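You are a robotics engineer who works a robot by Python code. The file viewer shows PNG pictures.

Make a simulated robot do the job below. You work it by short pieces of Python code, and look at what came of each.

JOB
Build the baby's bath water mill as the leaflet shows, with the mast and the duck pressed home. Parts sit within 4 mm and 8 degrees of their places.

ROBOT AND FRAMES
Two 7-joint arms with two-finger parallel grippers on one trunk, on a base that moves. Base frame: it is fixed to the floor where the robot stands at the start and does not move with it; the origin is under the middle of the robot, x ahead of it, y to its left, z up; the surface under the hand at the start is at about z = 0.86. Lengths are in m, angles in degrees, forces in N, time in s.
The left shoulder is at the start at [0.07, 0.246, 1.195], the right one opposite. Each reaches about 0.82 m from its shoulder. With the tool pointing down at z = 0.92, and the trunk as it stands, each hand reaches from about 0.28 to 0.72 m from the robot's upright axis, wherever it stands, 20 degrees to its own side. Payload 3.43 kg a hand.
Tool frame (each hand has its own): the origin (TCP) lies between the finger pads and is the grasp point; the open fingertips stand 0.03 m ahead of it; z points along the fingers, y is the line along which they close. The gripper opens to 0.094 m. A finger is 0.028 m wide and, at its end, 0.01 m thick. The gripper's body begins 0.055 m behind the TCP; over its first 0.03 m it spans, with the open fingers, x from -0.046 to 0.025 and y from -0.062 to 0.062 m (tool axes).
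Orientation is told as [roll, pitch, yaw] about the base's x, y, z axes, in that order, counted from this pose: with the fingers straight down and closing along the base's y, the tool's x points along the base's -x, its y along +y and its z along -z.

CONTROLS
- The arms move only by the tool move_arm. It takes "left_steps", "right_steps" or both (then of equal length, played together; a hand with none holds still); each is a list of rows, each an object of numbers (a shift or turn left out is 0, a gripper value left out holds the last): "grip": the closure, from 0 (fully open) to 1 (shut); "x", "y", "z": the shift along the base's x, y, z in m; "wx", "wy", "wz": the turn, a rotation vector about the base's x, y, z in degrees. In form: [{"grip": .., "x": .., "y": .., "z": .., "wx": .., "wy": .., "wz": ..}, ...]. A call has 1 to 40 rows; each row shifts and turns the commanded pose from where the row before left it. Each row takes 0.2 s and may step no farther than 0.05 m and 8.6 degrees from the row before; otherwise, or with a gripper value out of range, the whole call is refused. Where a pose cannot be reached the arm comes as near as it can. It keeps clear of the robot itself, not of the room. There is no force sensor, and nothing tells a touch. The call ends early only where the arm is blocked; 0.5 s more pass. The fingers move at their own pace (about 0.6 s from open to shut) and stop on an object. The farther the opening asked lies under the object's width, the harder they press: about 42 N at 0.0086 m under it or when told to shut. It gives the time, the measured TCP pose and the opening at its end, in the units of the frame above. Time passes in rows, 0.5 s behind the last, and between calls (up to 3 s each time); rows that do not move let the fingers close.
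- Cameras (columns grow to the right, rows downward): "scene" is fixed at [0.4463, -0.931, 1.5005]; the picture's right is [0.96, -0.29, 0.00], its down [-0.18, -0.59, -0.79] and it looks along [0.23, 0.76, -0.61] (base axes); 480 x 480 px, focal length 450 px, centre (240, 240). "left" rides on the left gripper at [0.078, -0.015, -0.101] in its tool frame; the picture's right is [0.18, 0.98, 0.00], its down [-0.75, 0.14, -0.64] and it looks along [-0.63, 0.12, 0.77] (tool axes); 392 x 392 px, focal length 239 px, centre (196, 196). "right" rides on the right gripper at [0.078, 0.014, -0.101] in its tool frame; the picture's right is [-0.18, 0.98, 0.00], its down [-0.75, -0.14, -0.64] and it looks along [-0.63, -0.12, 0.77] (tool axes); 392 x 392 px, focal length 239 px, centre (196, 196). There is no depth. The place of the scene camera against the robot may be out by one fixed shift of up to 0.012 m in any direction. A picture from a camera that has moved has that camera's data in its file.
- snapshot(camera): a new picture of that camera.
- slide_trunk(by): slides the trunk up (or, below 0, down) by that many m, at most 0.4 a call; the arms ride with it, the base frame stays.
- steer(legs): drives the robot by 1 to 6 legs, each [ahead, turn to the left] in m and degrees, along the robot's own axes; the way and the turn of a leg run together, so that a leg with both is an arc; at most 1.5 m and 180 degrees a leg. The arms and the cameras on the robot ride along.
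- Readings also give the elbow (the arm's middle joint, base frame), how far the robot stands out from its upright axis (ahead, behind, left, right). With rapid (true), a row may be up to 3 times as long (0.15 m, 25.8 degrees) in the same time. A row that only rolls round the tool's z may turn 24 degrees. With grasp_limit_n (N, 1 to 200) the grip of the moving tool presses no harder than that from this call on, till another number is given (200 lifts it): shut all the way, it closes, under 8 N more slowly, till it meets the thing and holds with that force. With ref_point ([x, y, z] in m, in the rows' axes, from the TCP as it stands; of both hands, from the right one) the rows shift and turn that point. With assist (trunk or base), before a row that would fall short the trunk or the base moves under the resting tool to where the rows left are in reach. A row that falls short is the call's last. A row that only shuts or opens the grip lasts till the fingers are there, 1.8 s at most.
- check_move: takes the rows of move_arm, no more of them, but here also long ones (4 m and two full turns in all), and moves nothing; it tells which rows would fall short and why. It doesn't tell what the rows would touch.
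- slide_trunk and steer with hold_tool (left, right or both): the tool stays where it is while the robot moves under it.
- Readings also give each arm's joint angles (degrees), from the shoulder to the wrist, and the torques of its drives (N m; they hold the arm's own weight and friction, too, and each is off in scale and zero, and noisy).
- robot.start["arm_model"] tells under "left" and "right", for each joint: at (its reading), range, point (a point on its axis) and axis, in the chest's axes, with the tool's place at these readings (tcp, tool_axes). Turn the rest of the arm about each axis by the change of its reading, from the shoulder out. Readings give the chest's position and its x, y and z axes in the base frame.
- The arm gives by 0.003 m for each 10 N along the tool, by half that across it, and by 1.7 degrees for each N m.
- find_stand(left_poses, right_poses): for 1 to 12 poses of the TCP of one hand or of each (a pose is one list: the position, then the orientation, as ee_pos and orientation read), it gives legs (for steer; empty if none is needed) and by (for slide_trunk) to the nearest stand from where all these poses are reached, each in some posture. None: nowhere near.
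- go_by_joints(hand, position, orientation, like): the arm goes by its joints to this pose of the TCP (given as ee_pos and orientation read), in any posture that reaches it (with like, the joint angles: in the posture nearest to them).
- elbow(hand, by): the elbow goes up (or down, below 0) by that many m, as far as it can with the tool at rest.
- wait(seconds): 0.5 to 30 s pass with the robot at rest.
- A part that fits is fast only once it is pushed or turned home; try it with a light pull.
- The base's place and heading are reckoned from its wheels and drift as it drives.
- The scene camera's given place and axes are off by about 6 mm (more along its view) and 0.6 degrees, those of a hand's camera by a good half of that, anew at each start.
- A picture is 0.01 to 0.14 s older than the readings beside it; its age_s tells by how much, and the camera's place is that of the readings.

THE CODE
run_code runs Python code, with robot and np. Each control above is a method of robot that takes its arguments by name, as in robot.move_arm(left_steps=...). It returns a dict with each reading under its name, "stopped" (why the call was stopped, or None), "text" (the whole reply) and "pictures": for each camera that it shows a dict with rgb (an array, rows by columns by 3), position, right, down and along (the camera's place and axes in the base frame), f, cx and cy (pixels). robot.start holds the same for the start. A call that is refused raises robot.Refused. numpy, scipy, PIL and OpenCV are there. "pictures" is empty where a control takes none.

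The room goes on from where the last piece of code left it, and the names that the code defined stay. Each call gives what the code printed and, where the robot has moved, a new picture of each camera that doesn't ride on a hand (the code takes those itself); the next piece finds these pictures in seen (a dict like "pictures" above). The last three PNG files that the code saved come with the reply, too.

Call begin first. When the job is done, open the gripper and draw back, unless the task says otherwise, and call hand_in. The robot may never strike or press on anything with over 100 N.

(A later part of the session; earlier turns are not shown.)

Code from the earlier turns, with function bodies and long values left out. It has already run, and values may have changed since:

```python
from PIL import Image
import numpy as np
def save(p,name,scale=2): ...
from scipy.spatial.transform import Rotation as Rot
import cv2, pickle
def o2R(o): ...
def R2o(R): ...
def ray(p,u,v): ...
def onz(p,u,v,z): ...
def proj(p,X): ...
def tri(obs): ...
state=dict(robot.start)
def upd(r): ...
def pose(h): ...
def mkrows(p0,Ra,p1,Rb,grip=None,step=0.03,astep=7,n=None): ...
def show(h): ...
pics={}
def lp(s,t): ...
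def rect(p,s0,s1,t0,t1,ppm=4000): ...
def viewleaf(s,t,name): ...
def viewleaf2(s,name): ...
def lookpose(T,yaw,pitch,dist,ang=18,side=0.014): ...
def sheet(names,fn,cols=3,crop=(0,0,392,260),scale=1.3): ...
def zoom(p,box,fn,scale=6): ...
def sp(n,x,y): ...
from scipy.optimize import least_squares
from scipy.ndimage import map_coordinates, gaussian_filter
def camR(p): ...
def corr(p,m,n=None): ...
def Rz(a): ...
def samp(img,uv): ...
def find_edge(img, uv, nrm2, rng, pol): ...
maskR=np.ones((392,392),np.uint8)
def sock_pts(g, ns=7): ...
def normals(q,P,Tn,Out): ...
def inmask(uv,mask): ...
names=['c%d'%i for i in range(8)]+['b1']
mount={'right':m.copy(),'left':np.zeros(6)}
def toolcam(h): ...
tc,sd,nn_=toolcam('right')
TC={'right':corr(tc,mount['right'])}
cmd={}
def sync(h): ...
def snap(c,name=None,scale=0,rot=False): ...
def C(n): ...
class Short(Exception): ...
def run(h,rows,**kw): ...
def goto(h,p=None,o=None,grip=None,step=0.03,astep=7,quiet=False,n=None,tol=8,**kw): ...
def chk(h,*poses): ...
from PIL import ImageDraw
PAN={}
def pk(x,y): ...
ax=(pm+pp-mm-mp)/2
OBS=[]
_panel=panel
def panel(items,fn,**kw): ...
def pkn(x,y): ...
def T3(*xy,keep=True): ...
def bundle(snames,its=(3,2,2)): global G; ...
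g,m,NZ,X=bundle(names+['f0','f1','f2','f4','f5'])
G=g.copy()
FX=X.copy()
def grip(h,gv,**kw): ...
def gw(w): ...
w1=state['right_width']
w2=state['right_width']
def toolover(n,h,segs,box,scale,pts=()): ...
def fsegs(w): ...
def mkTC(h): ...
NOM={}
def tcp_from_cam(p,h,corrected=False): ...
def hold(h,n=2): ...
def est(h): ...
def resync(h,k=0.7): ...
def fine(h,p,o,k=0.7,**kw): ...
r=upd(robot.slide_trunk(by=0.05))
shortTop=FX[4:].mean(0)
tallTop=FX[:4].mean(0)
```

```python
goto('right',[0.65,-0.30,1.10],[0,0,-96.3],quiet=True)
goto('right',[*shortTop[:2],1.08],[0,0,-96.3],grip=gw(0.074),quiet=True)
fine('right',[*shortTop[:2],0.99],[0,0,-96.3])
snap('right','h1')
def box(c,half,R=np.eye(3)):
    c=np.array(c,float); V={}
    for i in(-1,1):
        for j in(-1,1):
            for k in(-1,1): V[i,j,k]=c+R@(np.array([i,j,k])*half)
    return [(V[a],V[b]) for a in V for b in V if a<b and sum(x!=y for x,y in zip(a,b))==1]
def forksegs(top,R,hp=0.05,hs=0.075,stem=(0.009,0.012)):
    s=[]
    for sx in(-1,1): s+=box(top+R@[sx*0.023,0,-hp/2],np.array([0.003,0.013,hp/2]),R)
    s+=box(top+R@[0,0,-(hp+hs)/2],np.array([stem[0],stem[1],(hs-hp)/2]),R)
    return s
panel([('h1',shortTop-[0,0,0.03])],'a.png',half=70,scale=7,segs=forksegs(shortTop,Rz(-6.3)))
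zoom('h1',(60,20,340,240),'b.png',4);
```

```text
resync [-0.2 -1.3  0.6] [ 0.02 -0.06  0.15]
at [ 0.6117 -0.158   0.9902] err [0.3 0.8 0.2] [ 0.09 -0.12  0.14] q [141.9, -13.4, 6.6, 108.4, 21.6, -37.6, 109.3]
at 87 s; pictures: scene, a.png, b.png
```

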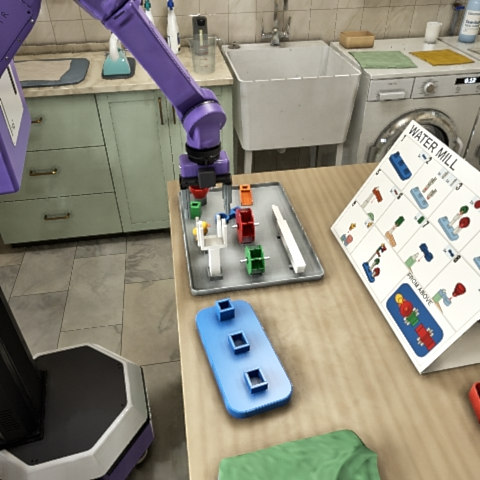

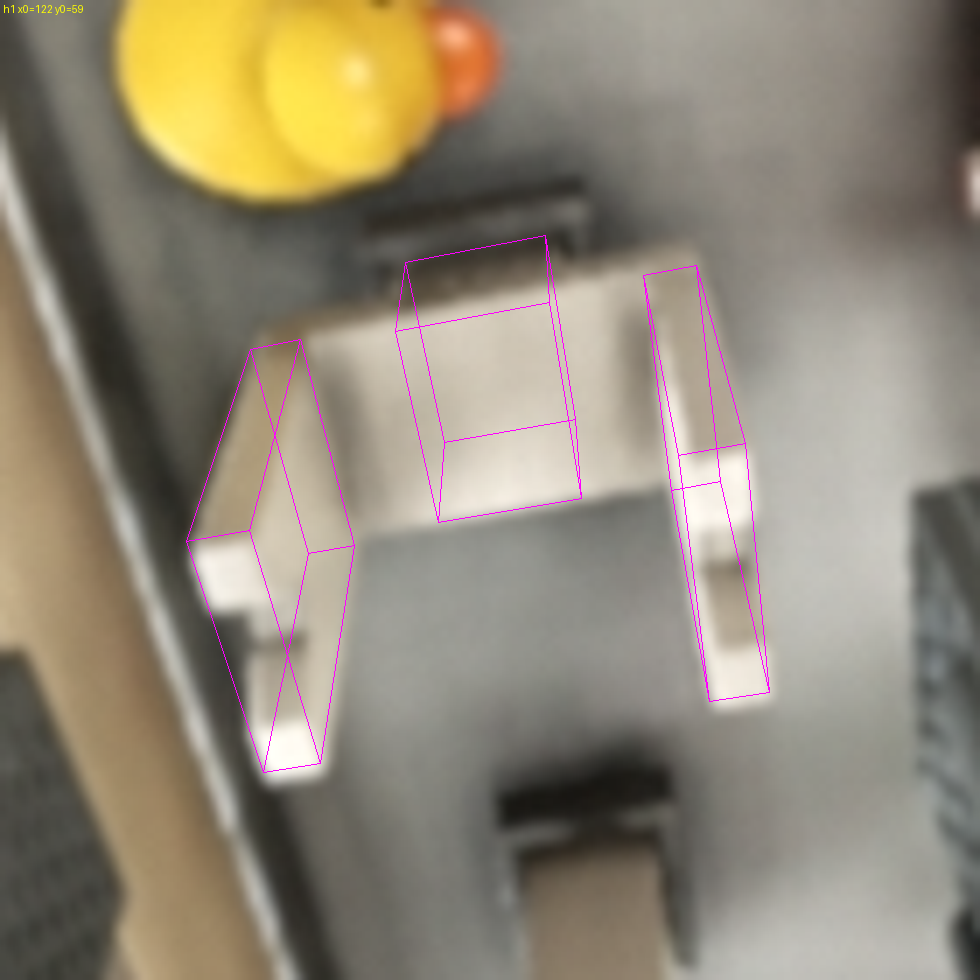

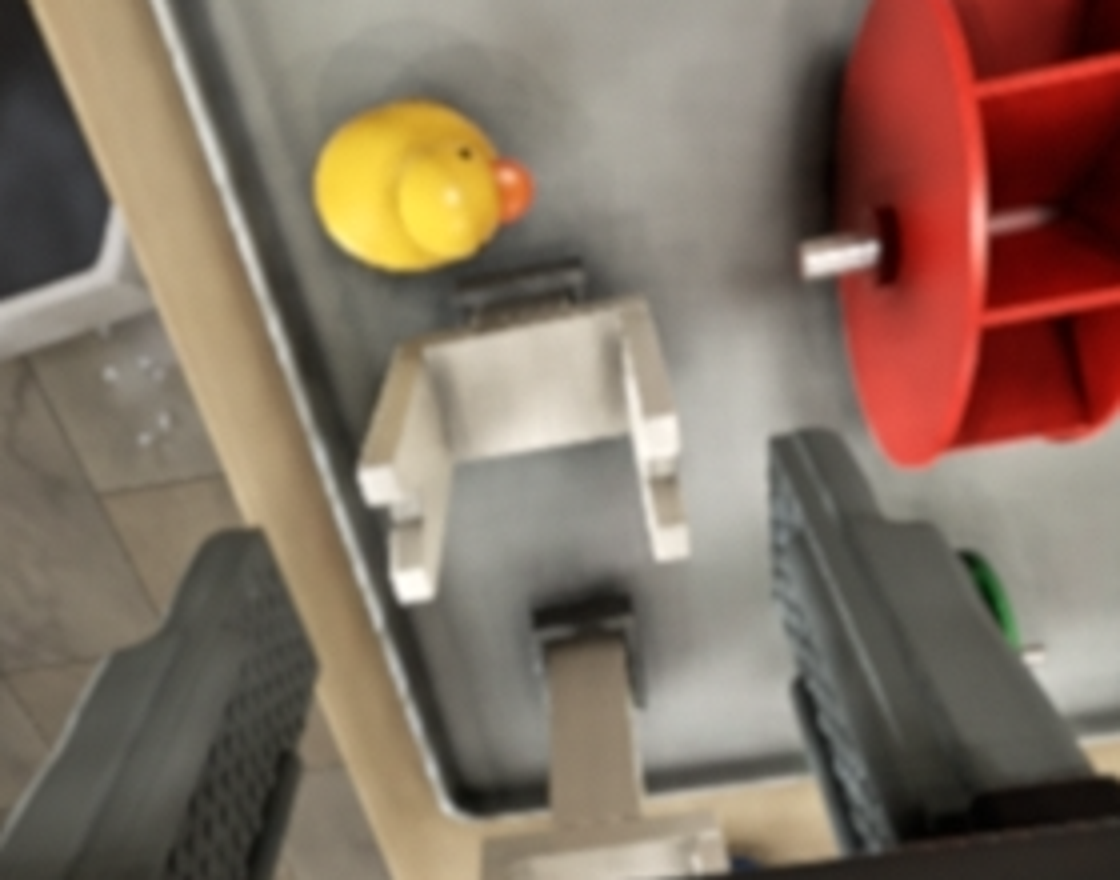

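```python
gp=np.array([0.6116,-0.1596,0.935])
goto('right',gp,None,step=0.015); hold('right'); snap('right','h2')
grip('right',1,grasp_limit_n=25); snap('right','h3')
goto('right',gp+[0,0,0.03],None,step=0.01)
goto('right',gp+[0,0,0.07],None,step=0.02); hold('right'); snap('right','h4')
sheet(['h2','h3','h4'],'sheet.png',cols=2,crop=(60,20,340,250),scale=2.6)
```

```text
right cmd [ 0.6116 -0.1596  0.935 ] [  0.    0.  -96.3] err [ 2.6  2.6 -1.4] [ 0.1 -0.   0.2] w 0.0739 q [132.4, -14.2, 5.2, 105.1, 20.6, -30.6, 106.5]
width 0.0561
right cmd [ 0.6116 -0.1596  0.965 ] [  0.    0.  -96.3] err [ 0.7  1.4 -1.1] [ 0.1 -0.1  0.2] w 0.0561 q [137.7, -13.9, 5.9, 107.3, 21.5, -34.1, 107.5]
right cmd [ 0.6116 -0.1596  1.005 ] [  0.    0.  -96.3] err [2.7 1.9 0.6] [ 0.1 -0.1  0.2] w 0.0561 q [144.3, -13.5, 6.5, 108.6, 22.8, -40.1, 109.5]
at 93 s; pictures: scene, sheet.png
```

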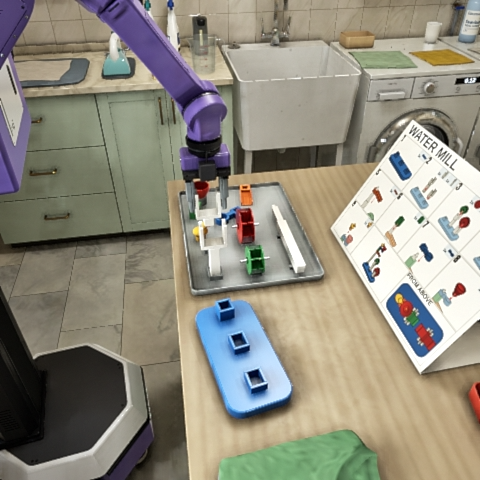

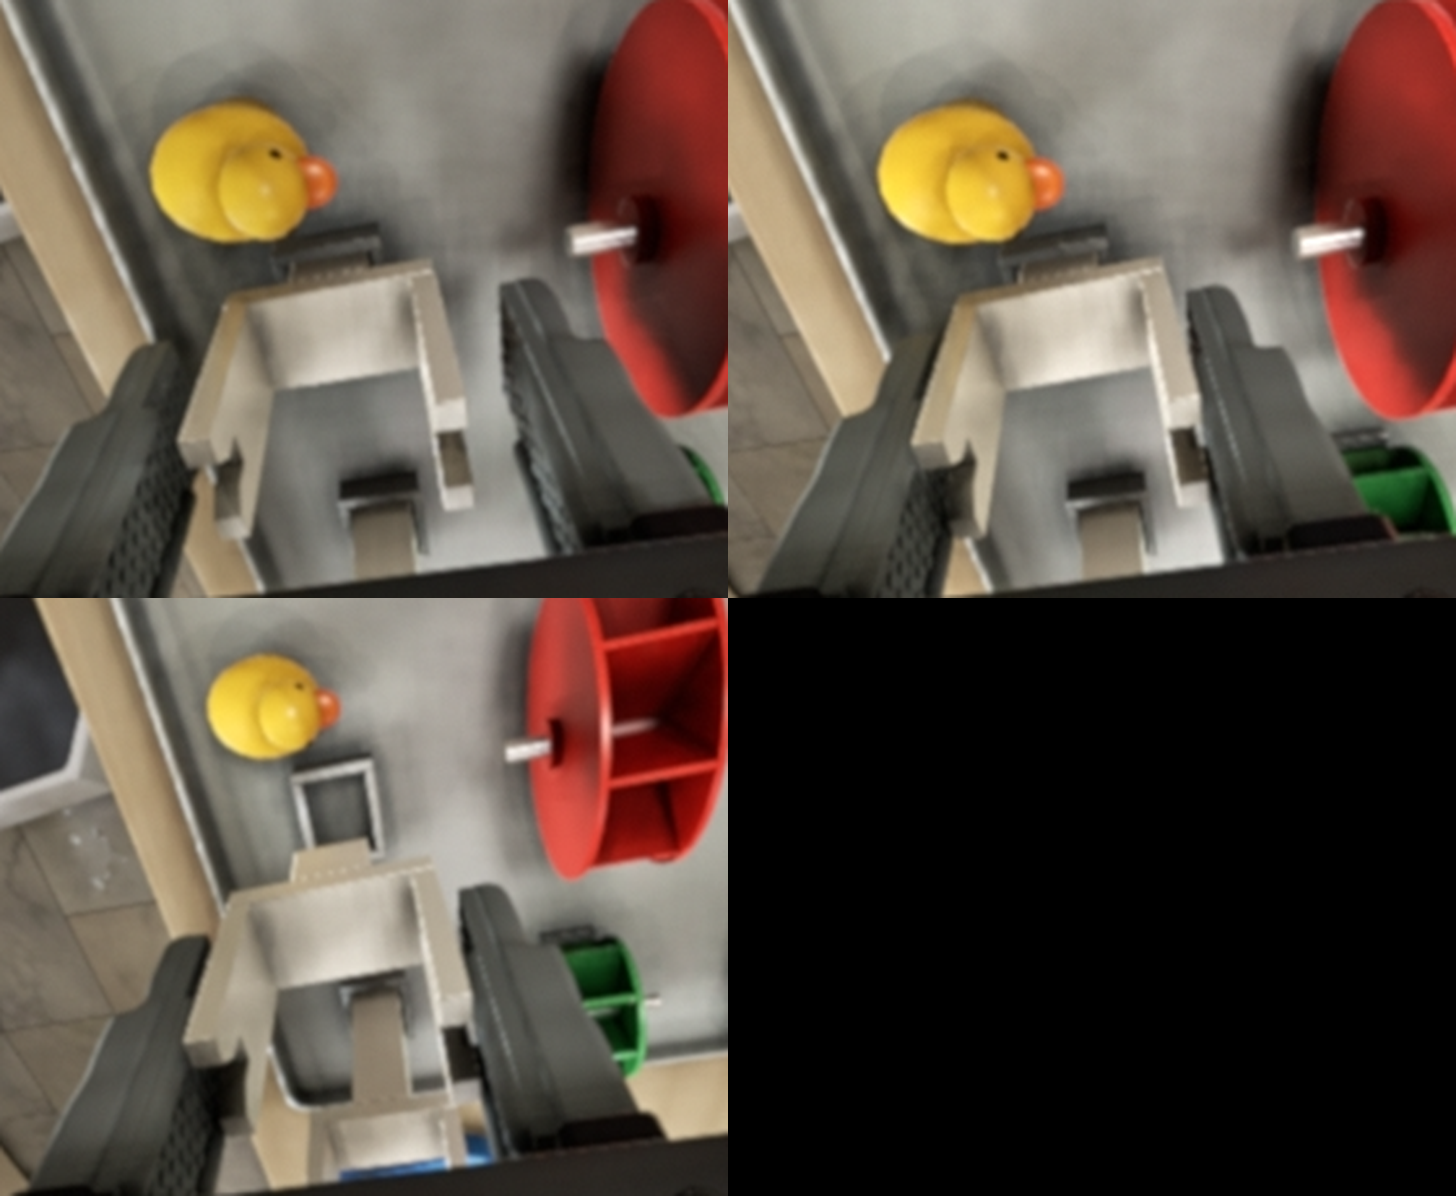

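```python
Rt=np.array([[0,1,0],[1,0,0],[0,0,-1.]]) # fork axes (x across prongs, y, z up) in tool axes
topT=np.array([0,0,-0.009])
toolover('h4','right',fsegs(0.0561)+forksegs(topT,Rt,0.05,0.079,(0.01,0.013)),(100,90,280,250),7).save('a.png')
zoom('h4',(100,90,280,250),'b.png',7)
p=snap('scene');zoom(p,(180,160,250,250),'c.png',10);
```

```text
at 93 s; pictures: a.png, b.png, c.png
```

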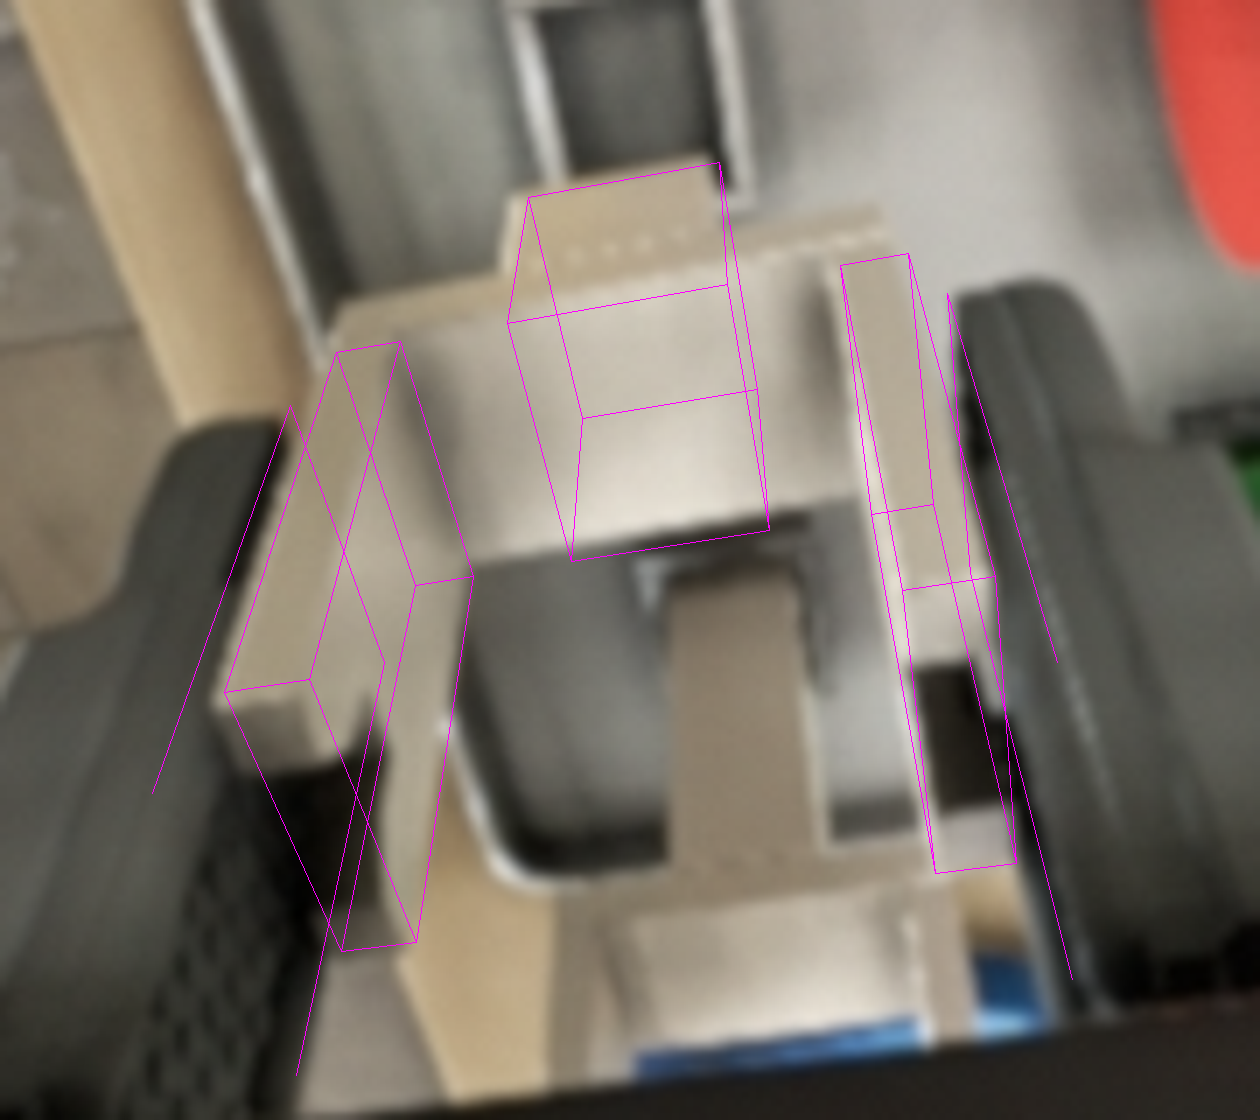

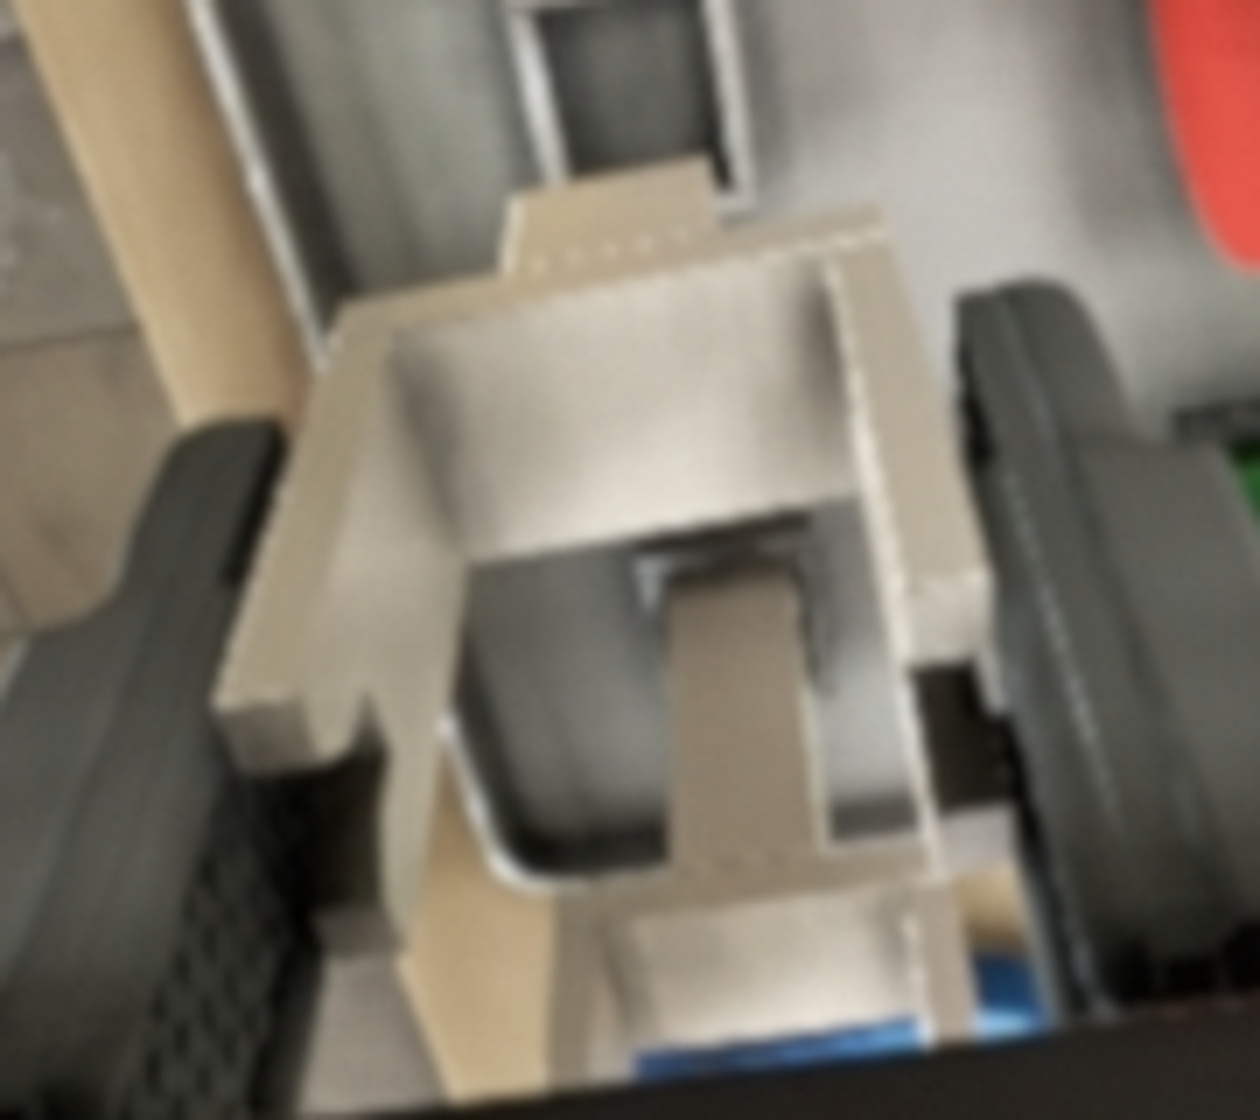

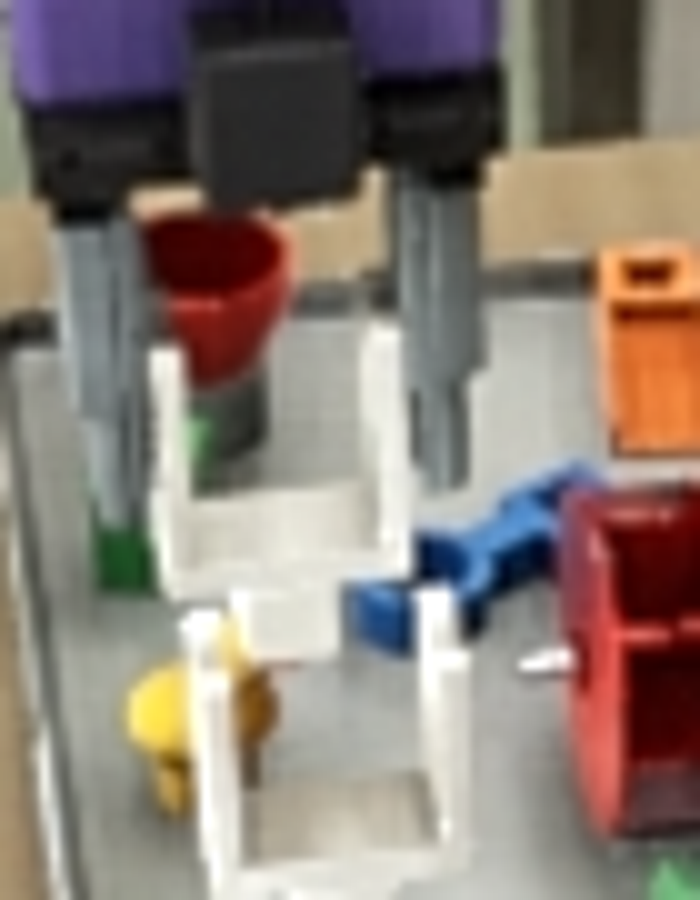

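```python
SK=G[1:].reshape(3,5).copy(); print(SK)
byaw=3.1
goto('right',[0.6116,-0.1596,1.10],None,quiet=True)
goto('right',[0.60,-0.45,1.10],[0,0,-90+byaw],quiet=True)
goto('right',[SK[2,0],SK[2,1],1.03],None,quiet=True)
fine('right',[SK[2,0],SK[2,1],1.0],[0,0,-90+byaw])
snap('right','i1')
def socksegs(G_):
    s=[]
    for k in range(3):
        x,y,z,a,b=G_[1+5*k:6+5*k]; R=Rz(G_[0]); V=[np.array([x,y,z])+R@[i*a,j*b,0] for i,j in[(-1,-1),(1,-1),(1,1),(-1,1)]]
        s+=[(V[i],V[(i+1)%4]) for i in range(4)]
    return s
panel([('i1',(185,100))],'a.png',half=90,scale=6,segs=socksegs(G))
```

```text
[[ 0.5881 -0.3806  0.9075  0.0096  0.0096]
 [ 0.5921 -0.4572  0.8978  0.0098  0.0128]
 [ 0.5962 -0.5363  0.8986  0.0099  0.0128]]
resync [ 0.7  1.  -0.4] [0.07 0.15 0.05]
at [ 0.5967 -0.5366  0.9998] err [ 0.5 -0.3 -0.2] [ 0.04  0.1  -0.02] q [141.2, 31.3, -23.2, 89.7, 2.5, -50.2, 70.2]
at 101 s; pictures: scene, a.png
```

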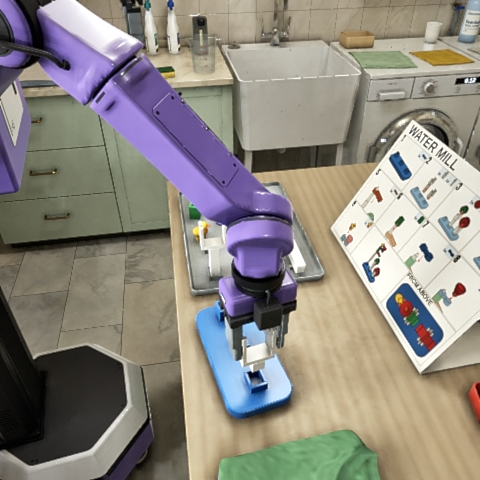

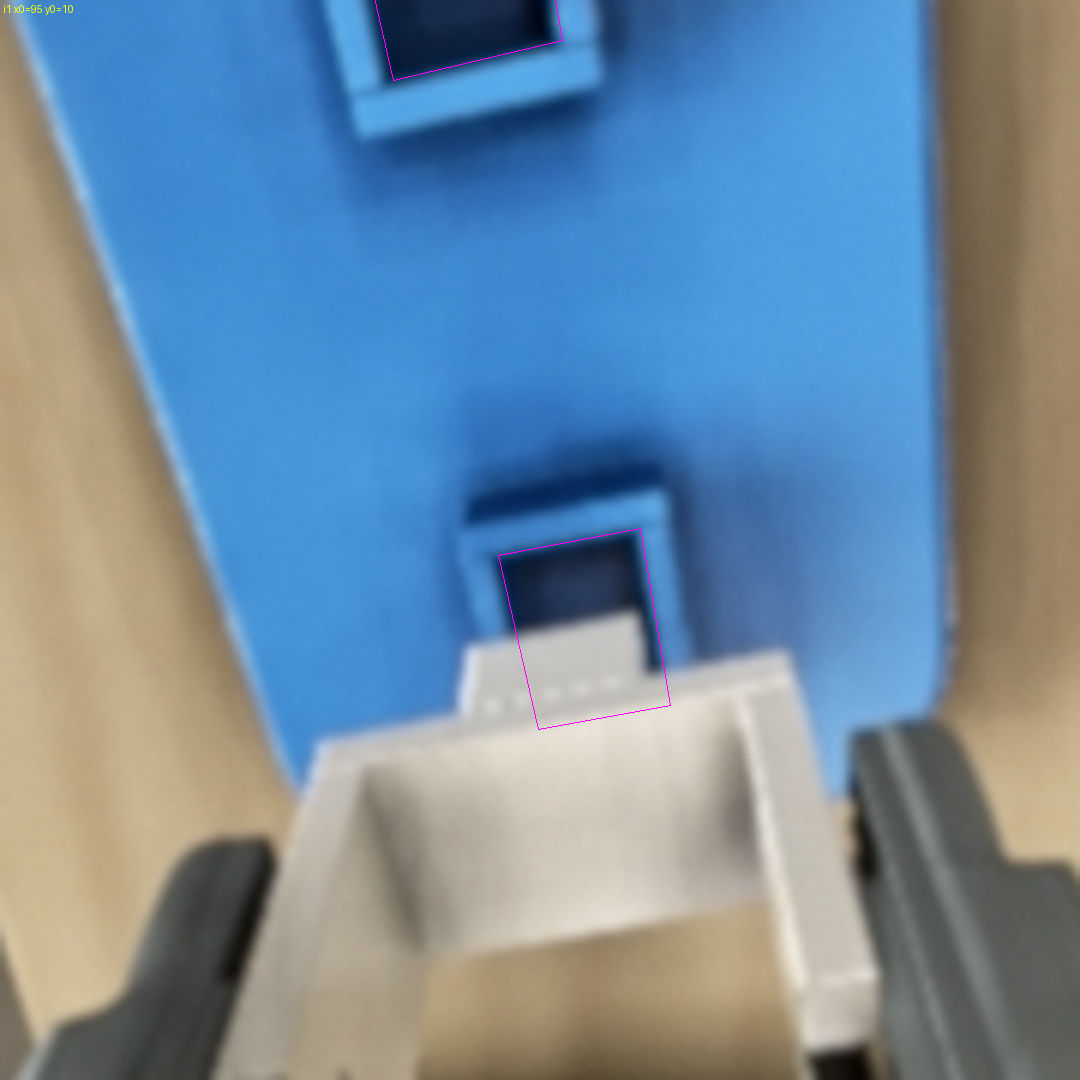

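```python
def tool_onz(h,u,v,z): return onz(TC[h],u,v,z)
a=pk(470,647)[1:];b=pk(638,611)[1:]
for z in(0.068,0.071,0.074): print(z,tool_onz('right',*a,z),tool_onz('right',*b,z))
# crossbar lower corners and top of horns
for z in (0.046,0.048): print(z,tool_onz('right',*pk(322,744)[1:],z),tool_onz('right',*pk(787,650)[1:],z))
# tray floor and table level from the views
panel([('h4',(183,72)),('h1',(190,90)),('h2',(185,110))],'a.png',half=40,scale=6)
fine('right',[SK[2,0]+0.001,SK[2,1],0.977],[0,0,-90+byaw])
snap('right','i2')
panel([('i2',(185,110))],'b.png',half=45,scale=10,segs=socksegs(G))
p=snap('scene','s1');zoom(p,(220,320,300,410),'c.png',10);
```

```text
0.068 [ 0.0143 -0.0111  0.068 ] [0.0149 0.0092 0.068 ]
0.071 [ 0.0132 -0.0116  0.071 ] [0.0138 0.0091 0.071 ]
0.074 [ 0.012  -0.0121  0.074 ] [0.0127 0.009  0.074 ]
0.046 [ 0.015  -0.0257  0.046 ] [0.0162 0.0246 0.046 ]
0.048 [ 0.0141 -0.0263  0.048 ] [0.0154 0.0247 0.048 ]
resync [ 1.3 -0.8 -0.7] [-0.02 -0.22  0.06]
at [ 0.5973 -0.5354  0.978 ] err [0.1 0.8 1. ] [-0.02 -0.2   0.09] q [138.4, 33.0, -21.5, 89.4, 0.4, -46.9, 70.1]
at 103 s; pictures: scene, a.png, b.png, c.png
```

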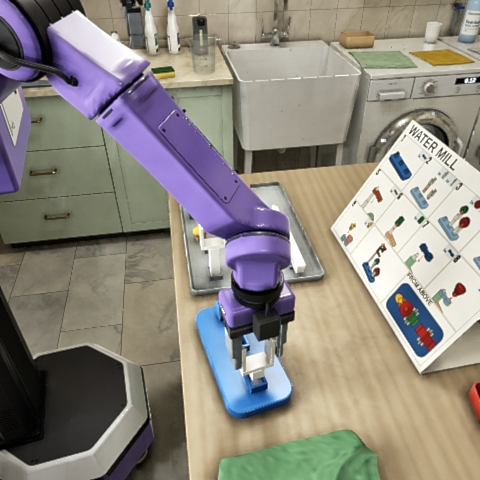

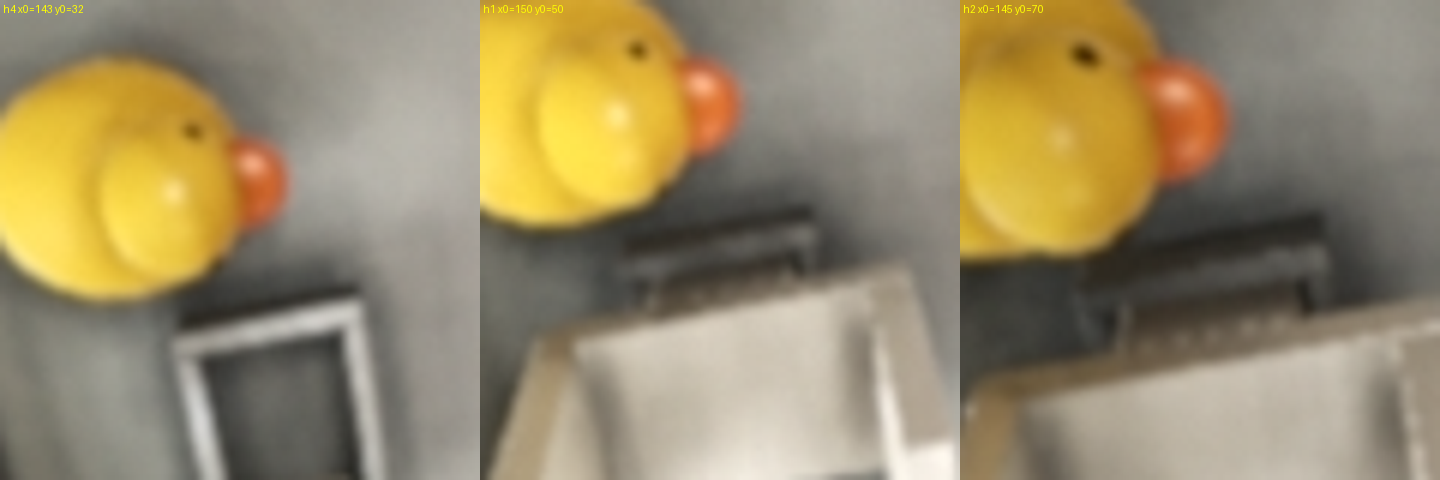

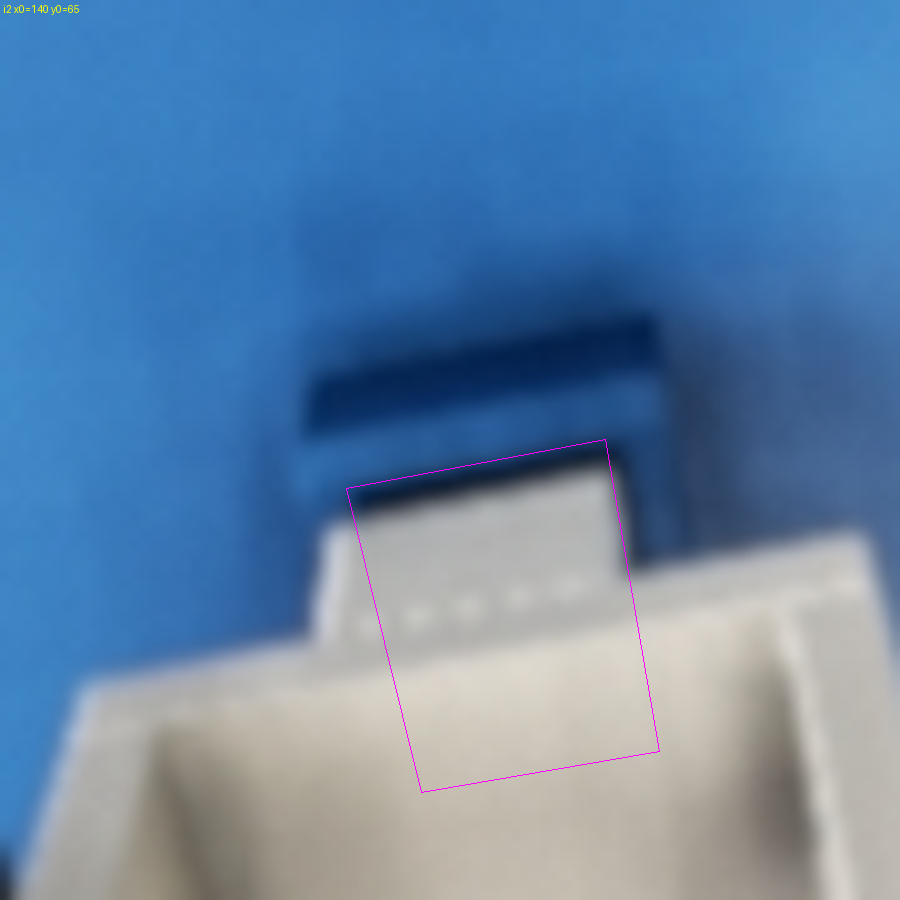

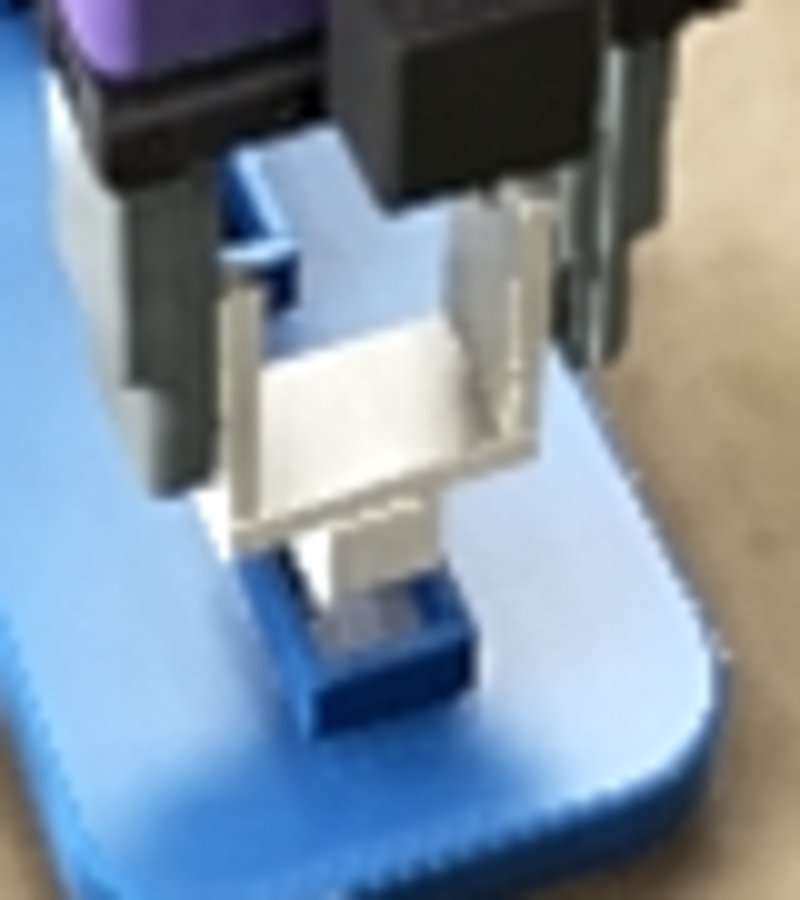

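```python
import matplotlib
matplotlib.use('Agg')
import matplotlib.pyplot as plt
def lin(a): return (np.asarray(a,float)/255)**2.2
def prof(n,h,P0,P1,ch=None,N=200,avg=None):
    # profile along tool-frame segment
    ts=np.linspace(0,1,N); out=0
    offs=[np.zeros(3)] if avg is None else [np.array(avg)*k for k in np.linspace(-1,1,7)]
    for o in offs:
        uv=proj(TC[h],np.array(P0)+o+ts[:,None]*(np.array(P1)-np.array(P0)))
        out=out+np.stack([samp(pics[n]['rgb'][...,c].astype(float),uv) for c in range(3)],1)
    return out/len(offs)
def ortho(n,h,z,xr,yr,ppm=20000):
    xx,yy=np.meshgrid(np.arange(xr[1],xr[0],-1/ppm),np.arange(yr[0],yr[1],1/ppm),indexing='ij')
    uv=proj(TC[h],np.stack([xx,yy,np.full_like(xx,z)],-1)).astype(np.float32)
    return cv2.remap(pics[n]['rgb'],uv[...,0]-0.5,uv[...,1]-0.5,cv2.INTER_CUBIC)
def orthoplot(items,fn,xr=(-0.02,0.025),yr=(-0.022,0.022),figs=6.5):
    fig,axs=plt.subplots(1,len(items),figsize=(figs*len(items),figs),squeeze=False)
    for ax,(n,h,z) in zip(axs[0],items):
        ax.imshow(ortho(n,h,z,xr,yr),extent=[yr[0]*1e3,yr[1]*1e3,xr[0]*1e3,xr[1]*1e3]); ax.set_title('%s z=%.4f (horiz: tool y, vert: tool x)'%(n,z))
        ax.set_xticks(np.arange(np.ceil(yr[0]*500)*2,yr[1]*1e3,2),minor=True);ax.set_yticks(np.arange(np.ceil(xr[0]*500)*2,xr[1]*1e3,2),minor=True);ax.grid(which='both',alpha=0.25,color='y',lw=0.5)
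    plt.tight_layout();plt.savefig(fn,dpi=100);plt.close()
z1=0.9998-0.8986; z2=0.978-0.8986
orthoplot([('i1','right',0.071),('i2','right',z2)],'a.png')
fig,ax=plt.subplots(2,2,figsize=(14,9))
ys=np.linspace(-20,20,200)
ax[0,0].plot(ys,prof('i1','right',(0.009,-0.02,z1),(0.009,0.02,z1),avg=(0.001,0,0)));ax[0,0].set_title('socket across, i1')
ax[0,1].plot(ys,prof('i2','right',(0.011,-0.02,0.071),(0.011,0.02,0.071),avg=(0.0005,0,0)));ax[0,1].set_title('stem across')
xs=np.linspace(0,25,200)
ax[1,0].plot(xs,prof('i2','right',(0,0,z2),(0.025,0,z2),avg=(0,0.005,0)));ax[1,0].set_title('along x at socket z')
ax[1,1].plot(xs,prof('i1','right',(0,0,0.071),(0.025,0,0.071),avg=(0,0.003,0)));ax[1,1].set_title('along x at stem z')
for a in ax.ravel(): a.grid(); a.minorticks_on()
plt.tight_layout();plt.savefig('b.png');plt.close()
```

```text
Traceback (most recent call last):
  File "code28", line 2, in <module>
    import matplotlib
ModuleNotFoundError: No module named 'matplotlib'
at 103 s; pictures: none, as the robot has not moved
```

```python
def prof(n,h,P0,P1,N=200,avg=None):
    ts=np.linspace(0,1,N); out=0
    offs=[np.zeros(3)] if avg is None else [np.array(avg)*k for k in np.linspace(-1,1,7)]
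    for o in offs:
        uv=proj(TC[h],np.array(P0)+o+ts[:,None]*(np.array(P1)-np.array(P0)))
        out=out+np.stack([samp(pics[n]['rgb'][...,c].astype(float),uv) for c in range(3)],1)
    return out/len(offs)
def edges(n,h,P0,P1,avg=None,thr=6):
    P0=np.array(P0,float);P1=np.array(P1,float); N=int(np.linalg.norm(P1-P0)/1e-4)+1
    pr=prof(n,h,P0,P1,N,avg); gr=np.gradient(gaussian_filter(pr,(1.5,0)),axis=0)*10; g=np.linalg.norm(gr,axis=1)
    k=int(np.argmax(np.abs(P1-P0))); out=[]
    for i in range(2,N-2):
        if g[i]>thr and g[i]>=g[i-1] and g[i]>g[i+1]: out.append('%.1f(%+d)'%((P0+(P1-P0)*i/(N-1))[k]*1e3,g[i]*np.sign(gr[i].sum())))
    print(n,'xyz'[k],' '.join(out))
def ortho(n,h,z,xr,yr,ppm=15000):
    xx,yy=np.meshgrid(np.arange(xr[1],xr[0],-1/ppm),np.arange(yr[0],yr[1],1/ppm),indexing='ij')
    uv=proj(TC[h],np.stack([xx,yy,np.full_like(xx,z)],-1)).astype(np.float32)
    im=Image.fromarray(cv2.remap(pics[n]['rgb'],uv[...,0]-0.5,uv[...,1]-0.5,cv2.INTER_CUBIC)); d=ImageDraw.Draw(im)
    for x in np.arange(np.ceil(xr[0]*200)/200,xr[1],0.005):
        for y in np.arange(np.ceil(yr[0]*200)/200,yr[1],0.005):
            u,v=(y-yr[0])*ppm,(xr[1]-x)*ppm; d.line([u-3,v,u+3,v],fill=(255,255,0));d.line([u,v-3,u,v+3],fill=(255,255,0))
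        d.text((0,(xr[1]-x)*ppm),'%d'%round(x*1e3),fill=(255,255,0))
    for y in np.arange(np.ceil(yr[0]*200)/200,yr[1],0.005): d.text(((y-yr[0])*ppm,im.height-12),'%d'%round(y*1e3),fill=(255,255,0))
    d.text((30,2),'%s z=%.4f'%(n,z),fill=(255,0,255))
    return im
def hcat(ims,fn):
    out=Image.new('RGB',(sum(i.width for i in ims),max(i.height for i in ims))); x=0
    for i in ims: out.paste(i,(x,0)); x+=i.width
    out.save(fn)
z1=0.9998-0.8986; z2=0.978-0.8986
hcat([ortho('i1','right',0.071,(-0.02,0.025),(-0.022,0.022)),ortho('i2','right',z2,(-0.02,0.025),(-0.022,0.022))],'a.png')
print('socket i1');edges('i1','right',(0.009,-0.02,z1),(0.009,0.02,z1),avg=(0.001,0,0)); edges('i1','right',(0,0,z1),(0.025,0,z1),avg=(0,0.005,0))
print('socket i2');edges('i2','right',(0,0,z2),(0.025,0,z2),avg=(0,0.005,0));edges('i2','right',(0.015,-0.02,z2),(0.015,0.02,z2),avg=(0.0005,0,0));edges('i2','right',(0.020,-0.02,z2),(0.020,0.02,z2),avg=(0.0005,0,0))
print('stem');edges('i1','right',(0.0133,-0.02,0.062),(0.0133,0.02,0.062),avg=(0,0,0.003));edges('i1','right',(0,0,0.071),(0.025,0,0.071),avg=(0,0.003,0))
print('prongs');edges('i1','right',(0.0133,-0.04,0.04),(0.0133,0.04,0.04),avg=(0,0,0.003))
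```

```text
socket i1
i1 y -19.0(-14) -17.1(-11) -14.8(+42) -10.4(-89) -4.4(+13) 6.1(-11) 9.5(+94) 13.7(-59) 17.8(+15)
i1 x 2.5(-108) 10.0(-13) 13.5(+88) 18.1(-75) 21.9(+31) 24.5(+17)
socket i2
i2 x 1.1(+14) 2.9(-11) 10.7(-128) 12.7(+66) 17.1(-42) 19.2(-8) 21.3(+35) 24.2(+15)
i2 y -19.6(-12) -18.0(-14) -15.1(+16) -11.5(-6) -8.9(-6) -3.7(-7) -1.3(+7) 1.3(-7) 4.9(-7) 6.8(+6) 10.6(+8) 13.0(-30) 15.5(+6) 16.7(+12) 18.9(+12)
i2 y -17.4(-8) -12.7(-48) 11.7(-8) 13.6(+43) 16.5(+13) 18.2(+15)
stem
i1 y -11.8(+113) -10.1(-42) 9.6(-153) 11.0(+112) 14.8(-47) 17.4(+20)
i1 x 1.9(-35) 4.7(+15) 6.4(-12) 13.6(-129) 19.9(-14) 21.3(-9) 23.0(+100)
prongs
i1 y -36.5(-6) -31.8(-6) -28.9(-31) -27.0(+63) -25.5(-20) -21.1(-40) -19.5(+16) -16.6(+16) -12.2(+6) -7.9(+8) 4.9(-7) 13.5(-8) 16.4(-19) 18.6(+41) 19.9(-40) 25.3(-66) 27.8(+6) 39.6(-52)
at 103 s; pictures: a.png
```

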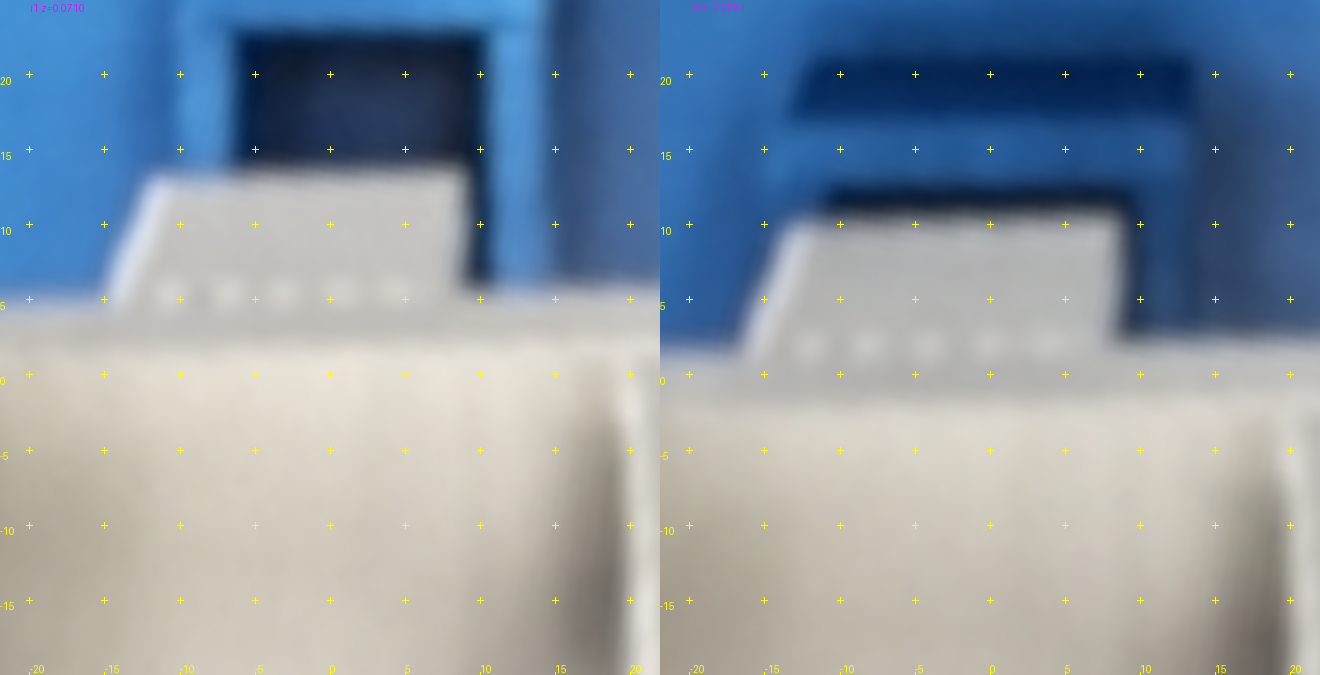

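```python
def fitline(n,h,P0,P1,nd,rng=0.0015,pol=0,N=15,ch=None):
    # edge near tool-frame segment P0-P1, searched along direction nd; returns offsets at the two ends (mm)
    P0=np.array(P0,float);P1=np.array(P1,float);nd=np.array(nd,float)
    ts=np.linspace(0,1,N); ss=np.arange(-rng,rng+1e-9,5e-5)
    Xs=P0+ts[:,None,None]*(P1-P0)+ss[None,:,None]*nd
    uv=proj(TC[h],Xs); I=np.stack([samp(pics[n]['rgb'][...,c].astype(float),uv) for c in range(3)],-1)
    gr=np.gradient(gaussian_filter(I,(0.7,3,0)),axis=1)
    g=np.linalg.norm(gr,axis=2) if pol==0 else gr.sum(2)*pol
    s=ss[g.argmax(1)]; c=np.polyfit(ts,s,1); L=np.linalg.norm(P1-P0)
    print(n,'mid',((P0+P1)/2+nd*(c[1]+c[0]/2))*1e3,'angle %.2f'%np.degrees(c[0]/L),'rms %.2f'%(1e3*np.std(s-np.polyval(c,ts))))
    return (P0+P1)/2+nd*(c[1]+c[0]/2),np.degrees(c[0]/L)
X_=(1,0,0);Y_=(0,1,0)
print('crossbar near edge'); a,_=fitline('i1','right',(0.0146,-0.024,0.048),(0.0146,-0.013,0.048),X_,pol=-1); b,_=fitline('i1','right',(0.0146,0.016,0.048),(0.0146,0.023,0.048),X_,pol=-1); print(np.degrees((b[0]-a[0])/(b[1]-a[1])))
print('crossbar far edge'); fitline('i1','right',(-0.0125,-0.018,0.041),(-0.0125,0.018,0.041),X_,rng=0.003,pol=1)
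print('stem'); fitline('i1','right',(0.0135,-0.005,0.071),(0.0135,0.007,0.071),X_,pol=-1)
fitline('i2','right',(0.0135,-0.009,0.071),(0.0135,0.007,0.071),X_,pol=-1)
print('socket'); fitline('i1','right',(0.0135,-0.008,z1),(0.0135,0.008,z1),X_,pol=1);fitline('i1','right',(0.0181,-0.011,z1),(0.0181,0.011,z1),X_,pol=-1)
fitline('i2','right',(0.0127,-0.008,z2),(0.0127,0.008,z2),X_,pol=1);fitline('i2','right',(0.0171,-0.011,z2),(0.0171,0.011,z2),X_,pol=-1)
print('mid socket')
for n,z in(('i1',z1),('i2',z2)):
    edges(n,'right',(0.069,-0.02,z),(0.069,0.02,z),avg=(0.001,0,0),thr=25); edges(n,'right',(0.055,0,z),(0.072,0,z),avg=(0,0.005,0),thr=25)
    print([round(float(v),2) for v in R2o(tcp_from_cam(pics[n],'right')[1])])
```

```text
crossbar near edge
i1 mid [ 14.7 -18.5  48. ] angle 0.98 rms 0.03
i1 mid [15.46 19.5  48.  ] angle 0.23 rms 0.05
1.1459155902616442
crossbar far edge
i1 mid [-10.7967   0.      41.    ] angle 1.57 rms 0.13
stem
i1 mid [13.6533  1.     71.    ] angle 0.70 rms 0.04
i2 mid [13.73 -1.   71.  ] angle 1.08 rms 0.03
socket
i1 mid [ 13.52   0.   101.2 ] angle -0.02 rms 0.04
i1 mid [ 18.1367   0.     101.2   ] angle 0.18 rms 0.06
i2 mid [12.67  0.   79.4 ] angle 0.63 rms 0.03
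i2 mid [17.08  0.   79.4 ] angle 0.79 rms 0.05
mid socket
i1 y -18.1(-27) -14.7(+89) -10.3(-131) 9.6(+153) 14.4(-94)
i1 x 59.1(-26) 62.4(+126) 66.8(-147)
[-0.1, 0.11, -86.98]
i2 y -18.5(-25) -15.0(+76) -10.7(-121) 9.4(+155) 13.9(-95)
i2 x 58.2(-26) 61.4(+115) 65.7(-145)
[0.2, -0.09, -86.81]
at 103 s; pictures: none, as the robot has not moved
```

```python
def rel(h,dt=(0,0,0),dw=(0,0,0),wdt=(0,0,0),n=None,settle=2,grip=None,**kw):
    # dt: mm in tool axes; dw: degrees about tool axes; wdt: mm in world axes
    p0,Ra=cmd[h]; p=p0+Ra@np.array(dt)*1e-3+np.array(wdt)*1e-3; Rb=Ra@Rot.from_rotvec(dw,degrees=True).as_matrix()
    rows=mkrows(p0,Ra,p,Rb,grip,0.004,4,n)+[{}]*settle
    r=run(h,rows,**kw); cmd[h]=(p,Rb)
    if r.get('stopped') or 'out of reach' in r['text']: print(r['text']); sync(h); raise Short()
    t,R=est(h); print('cmd',p,'est',t,'err',((t-p)*1e3).round(1),Rot.from_matrix(R@Rb.T).as_rotvec(degrees=True).round(2),'w',state[h+'_width'])
    return t
t=rel('right',(-0.3,0.9,4),(0,0,1.0)); snap('right','i3'); z3=t[2]-0.8986
def report(n,z):
    edges(n,'right',(0.005,0,z),(0.025,0,z),avg=(0,0.005,0),thr=20);edges(n,'right',(0.019,-0.02,z),(0.019,0.02,z),avg=(0.0005,0,0),thr=20)
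    edges(n,'right',(0.069,-0.02,z),(0.069,0.02,z),avg=(0.001,0,0),thr=25); edges(n,'right',(0.055,0,z),(0.072,0,z),avg=(0,0.005,0),thr=25)
report('i3',z3)
hcat([ortho('i2','right',z2,(-0.005,0.025),(-0.022,0.022)),ortho('i3','right',z3,(-0.005,0.025),(-0.022,0.022))],'a.png')
p=snap('scene','s2');zoom(p,(230,340,290,400),'c.png',12);
```

```text
cmd [ 0.5981 -0.5365  0.973 ] est [ 0.5983 -0.5365  0.9732] err [ 0.2 -0.   0.2] [-0.02 -0.17 -0.21] w 0.0561
i3 x 12.2(-117) 13.9(+59) 18.0(-47) 22.3(+31)
i3 y -14.5(-45)
i3 y -17.4(+86) -13.1(-127) 6.8(+168) 11.4(-101)
i3 x 59.2(-32) 62.2(+122) 66.5(-147)
at 104 s; pictures: scene, a.png, c.png
```

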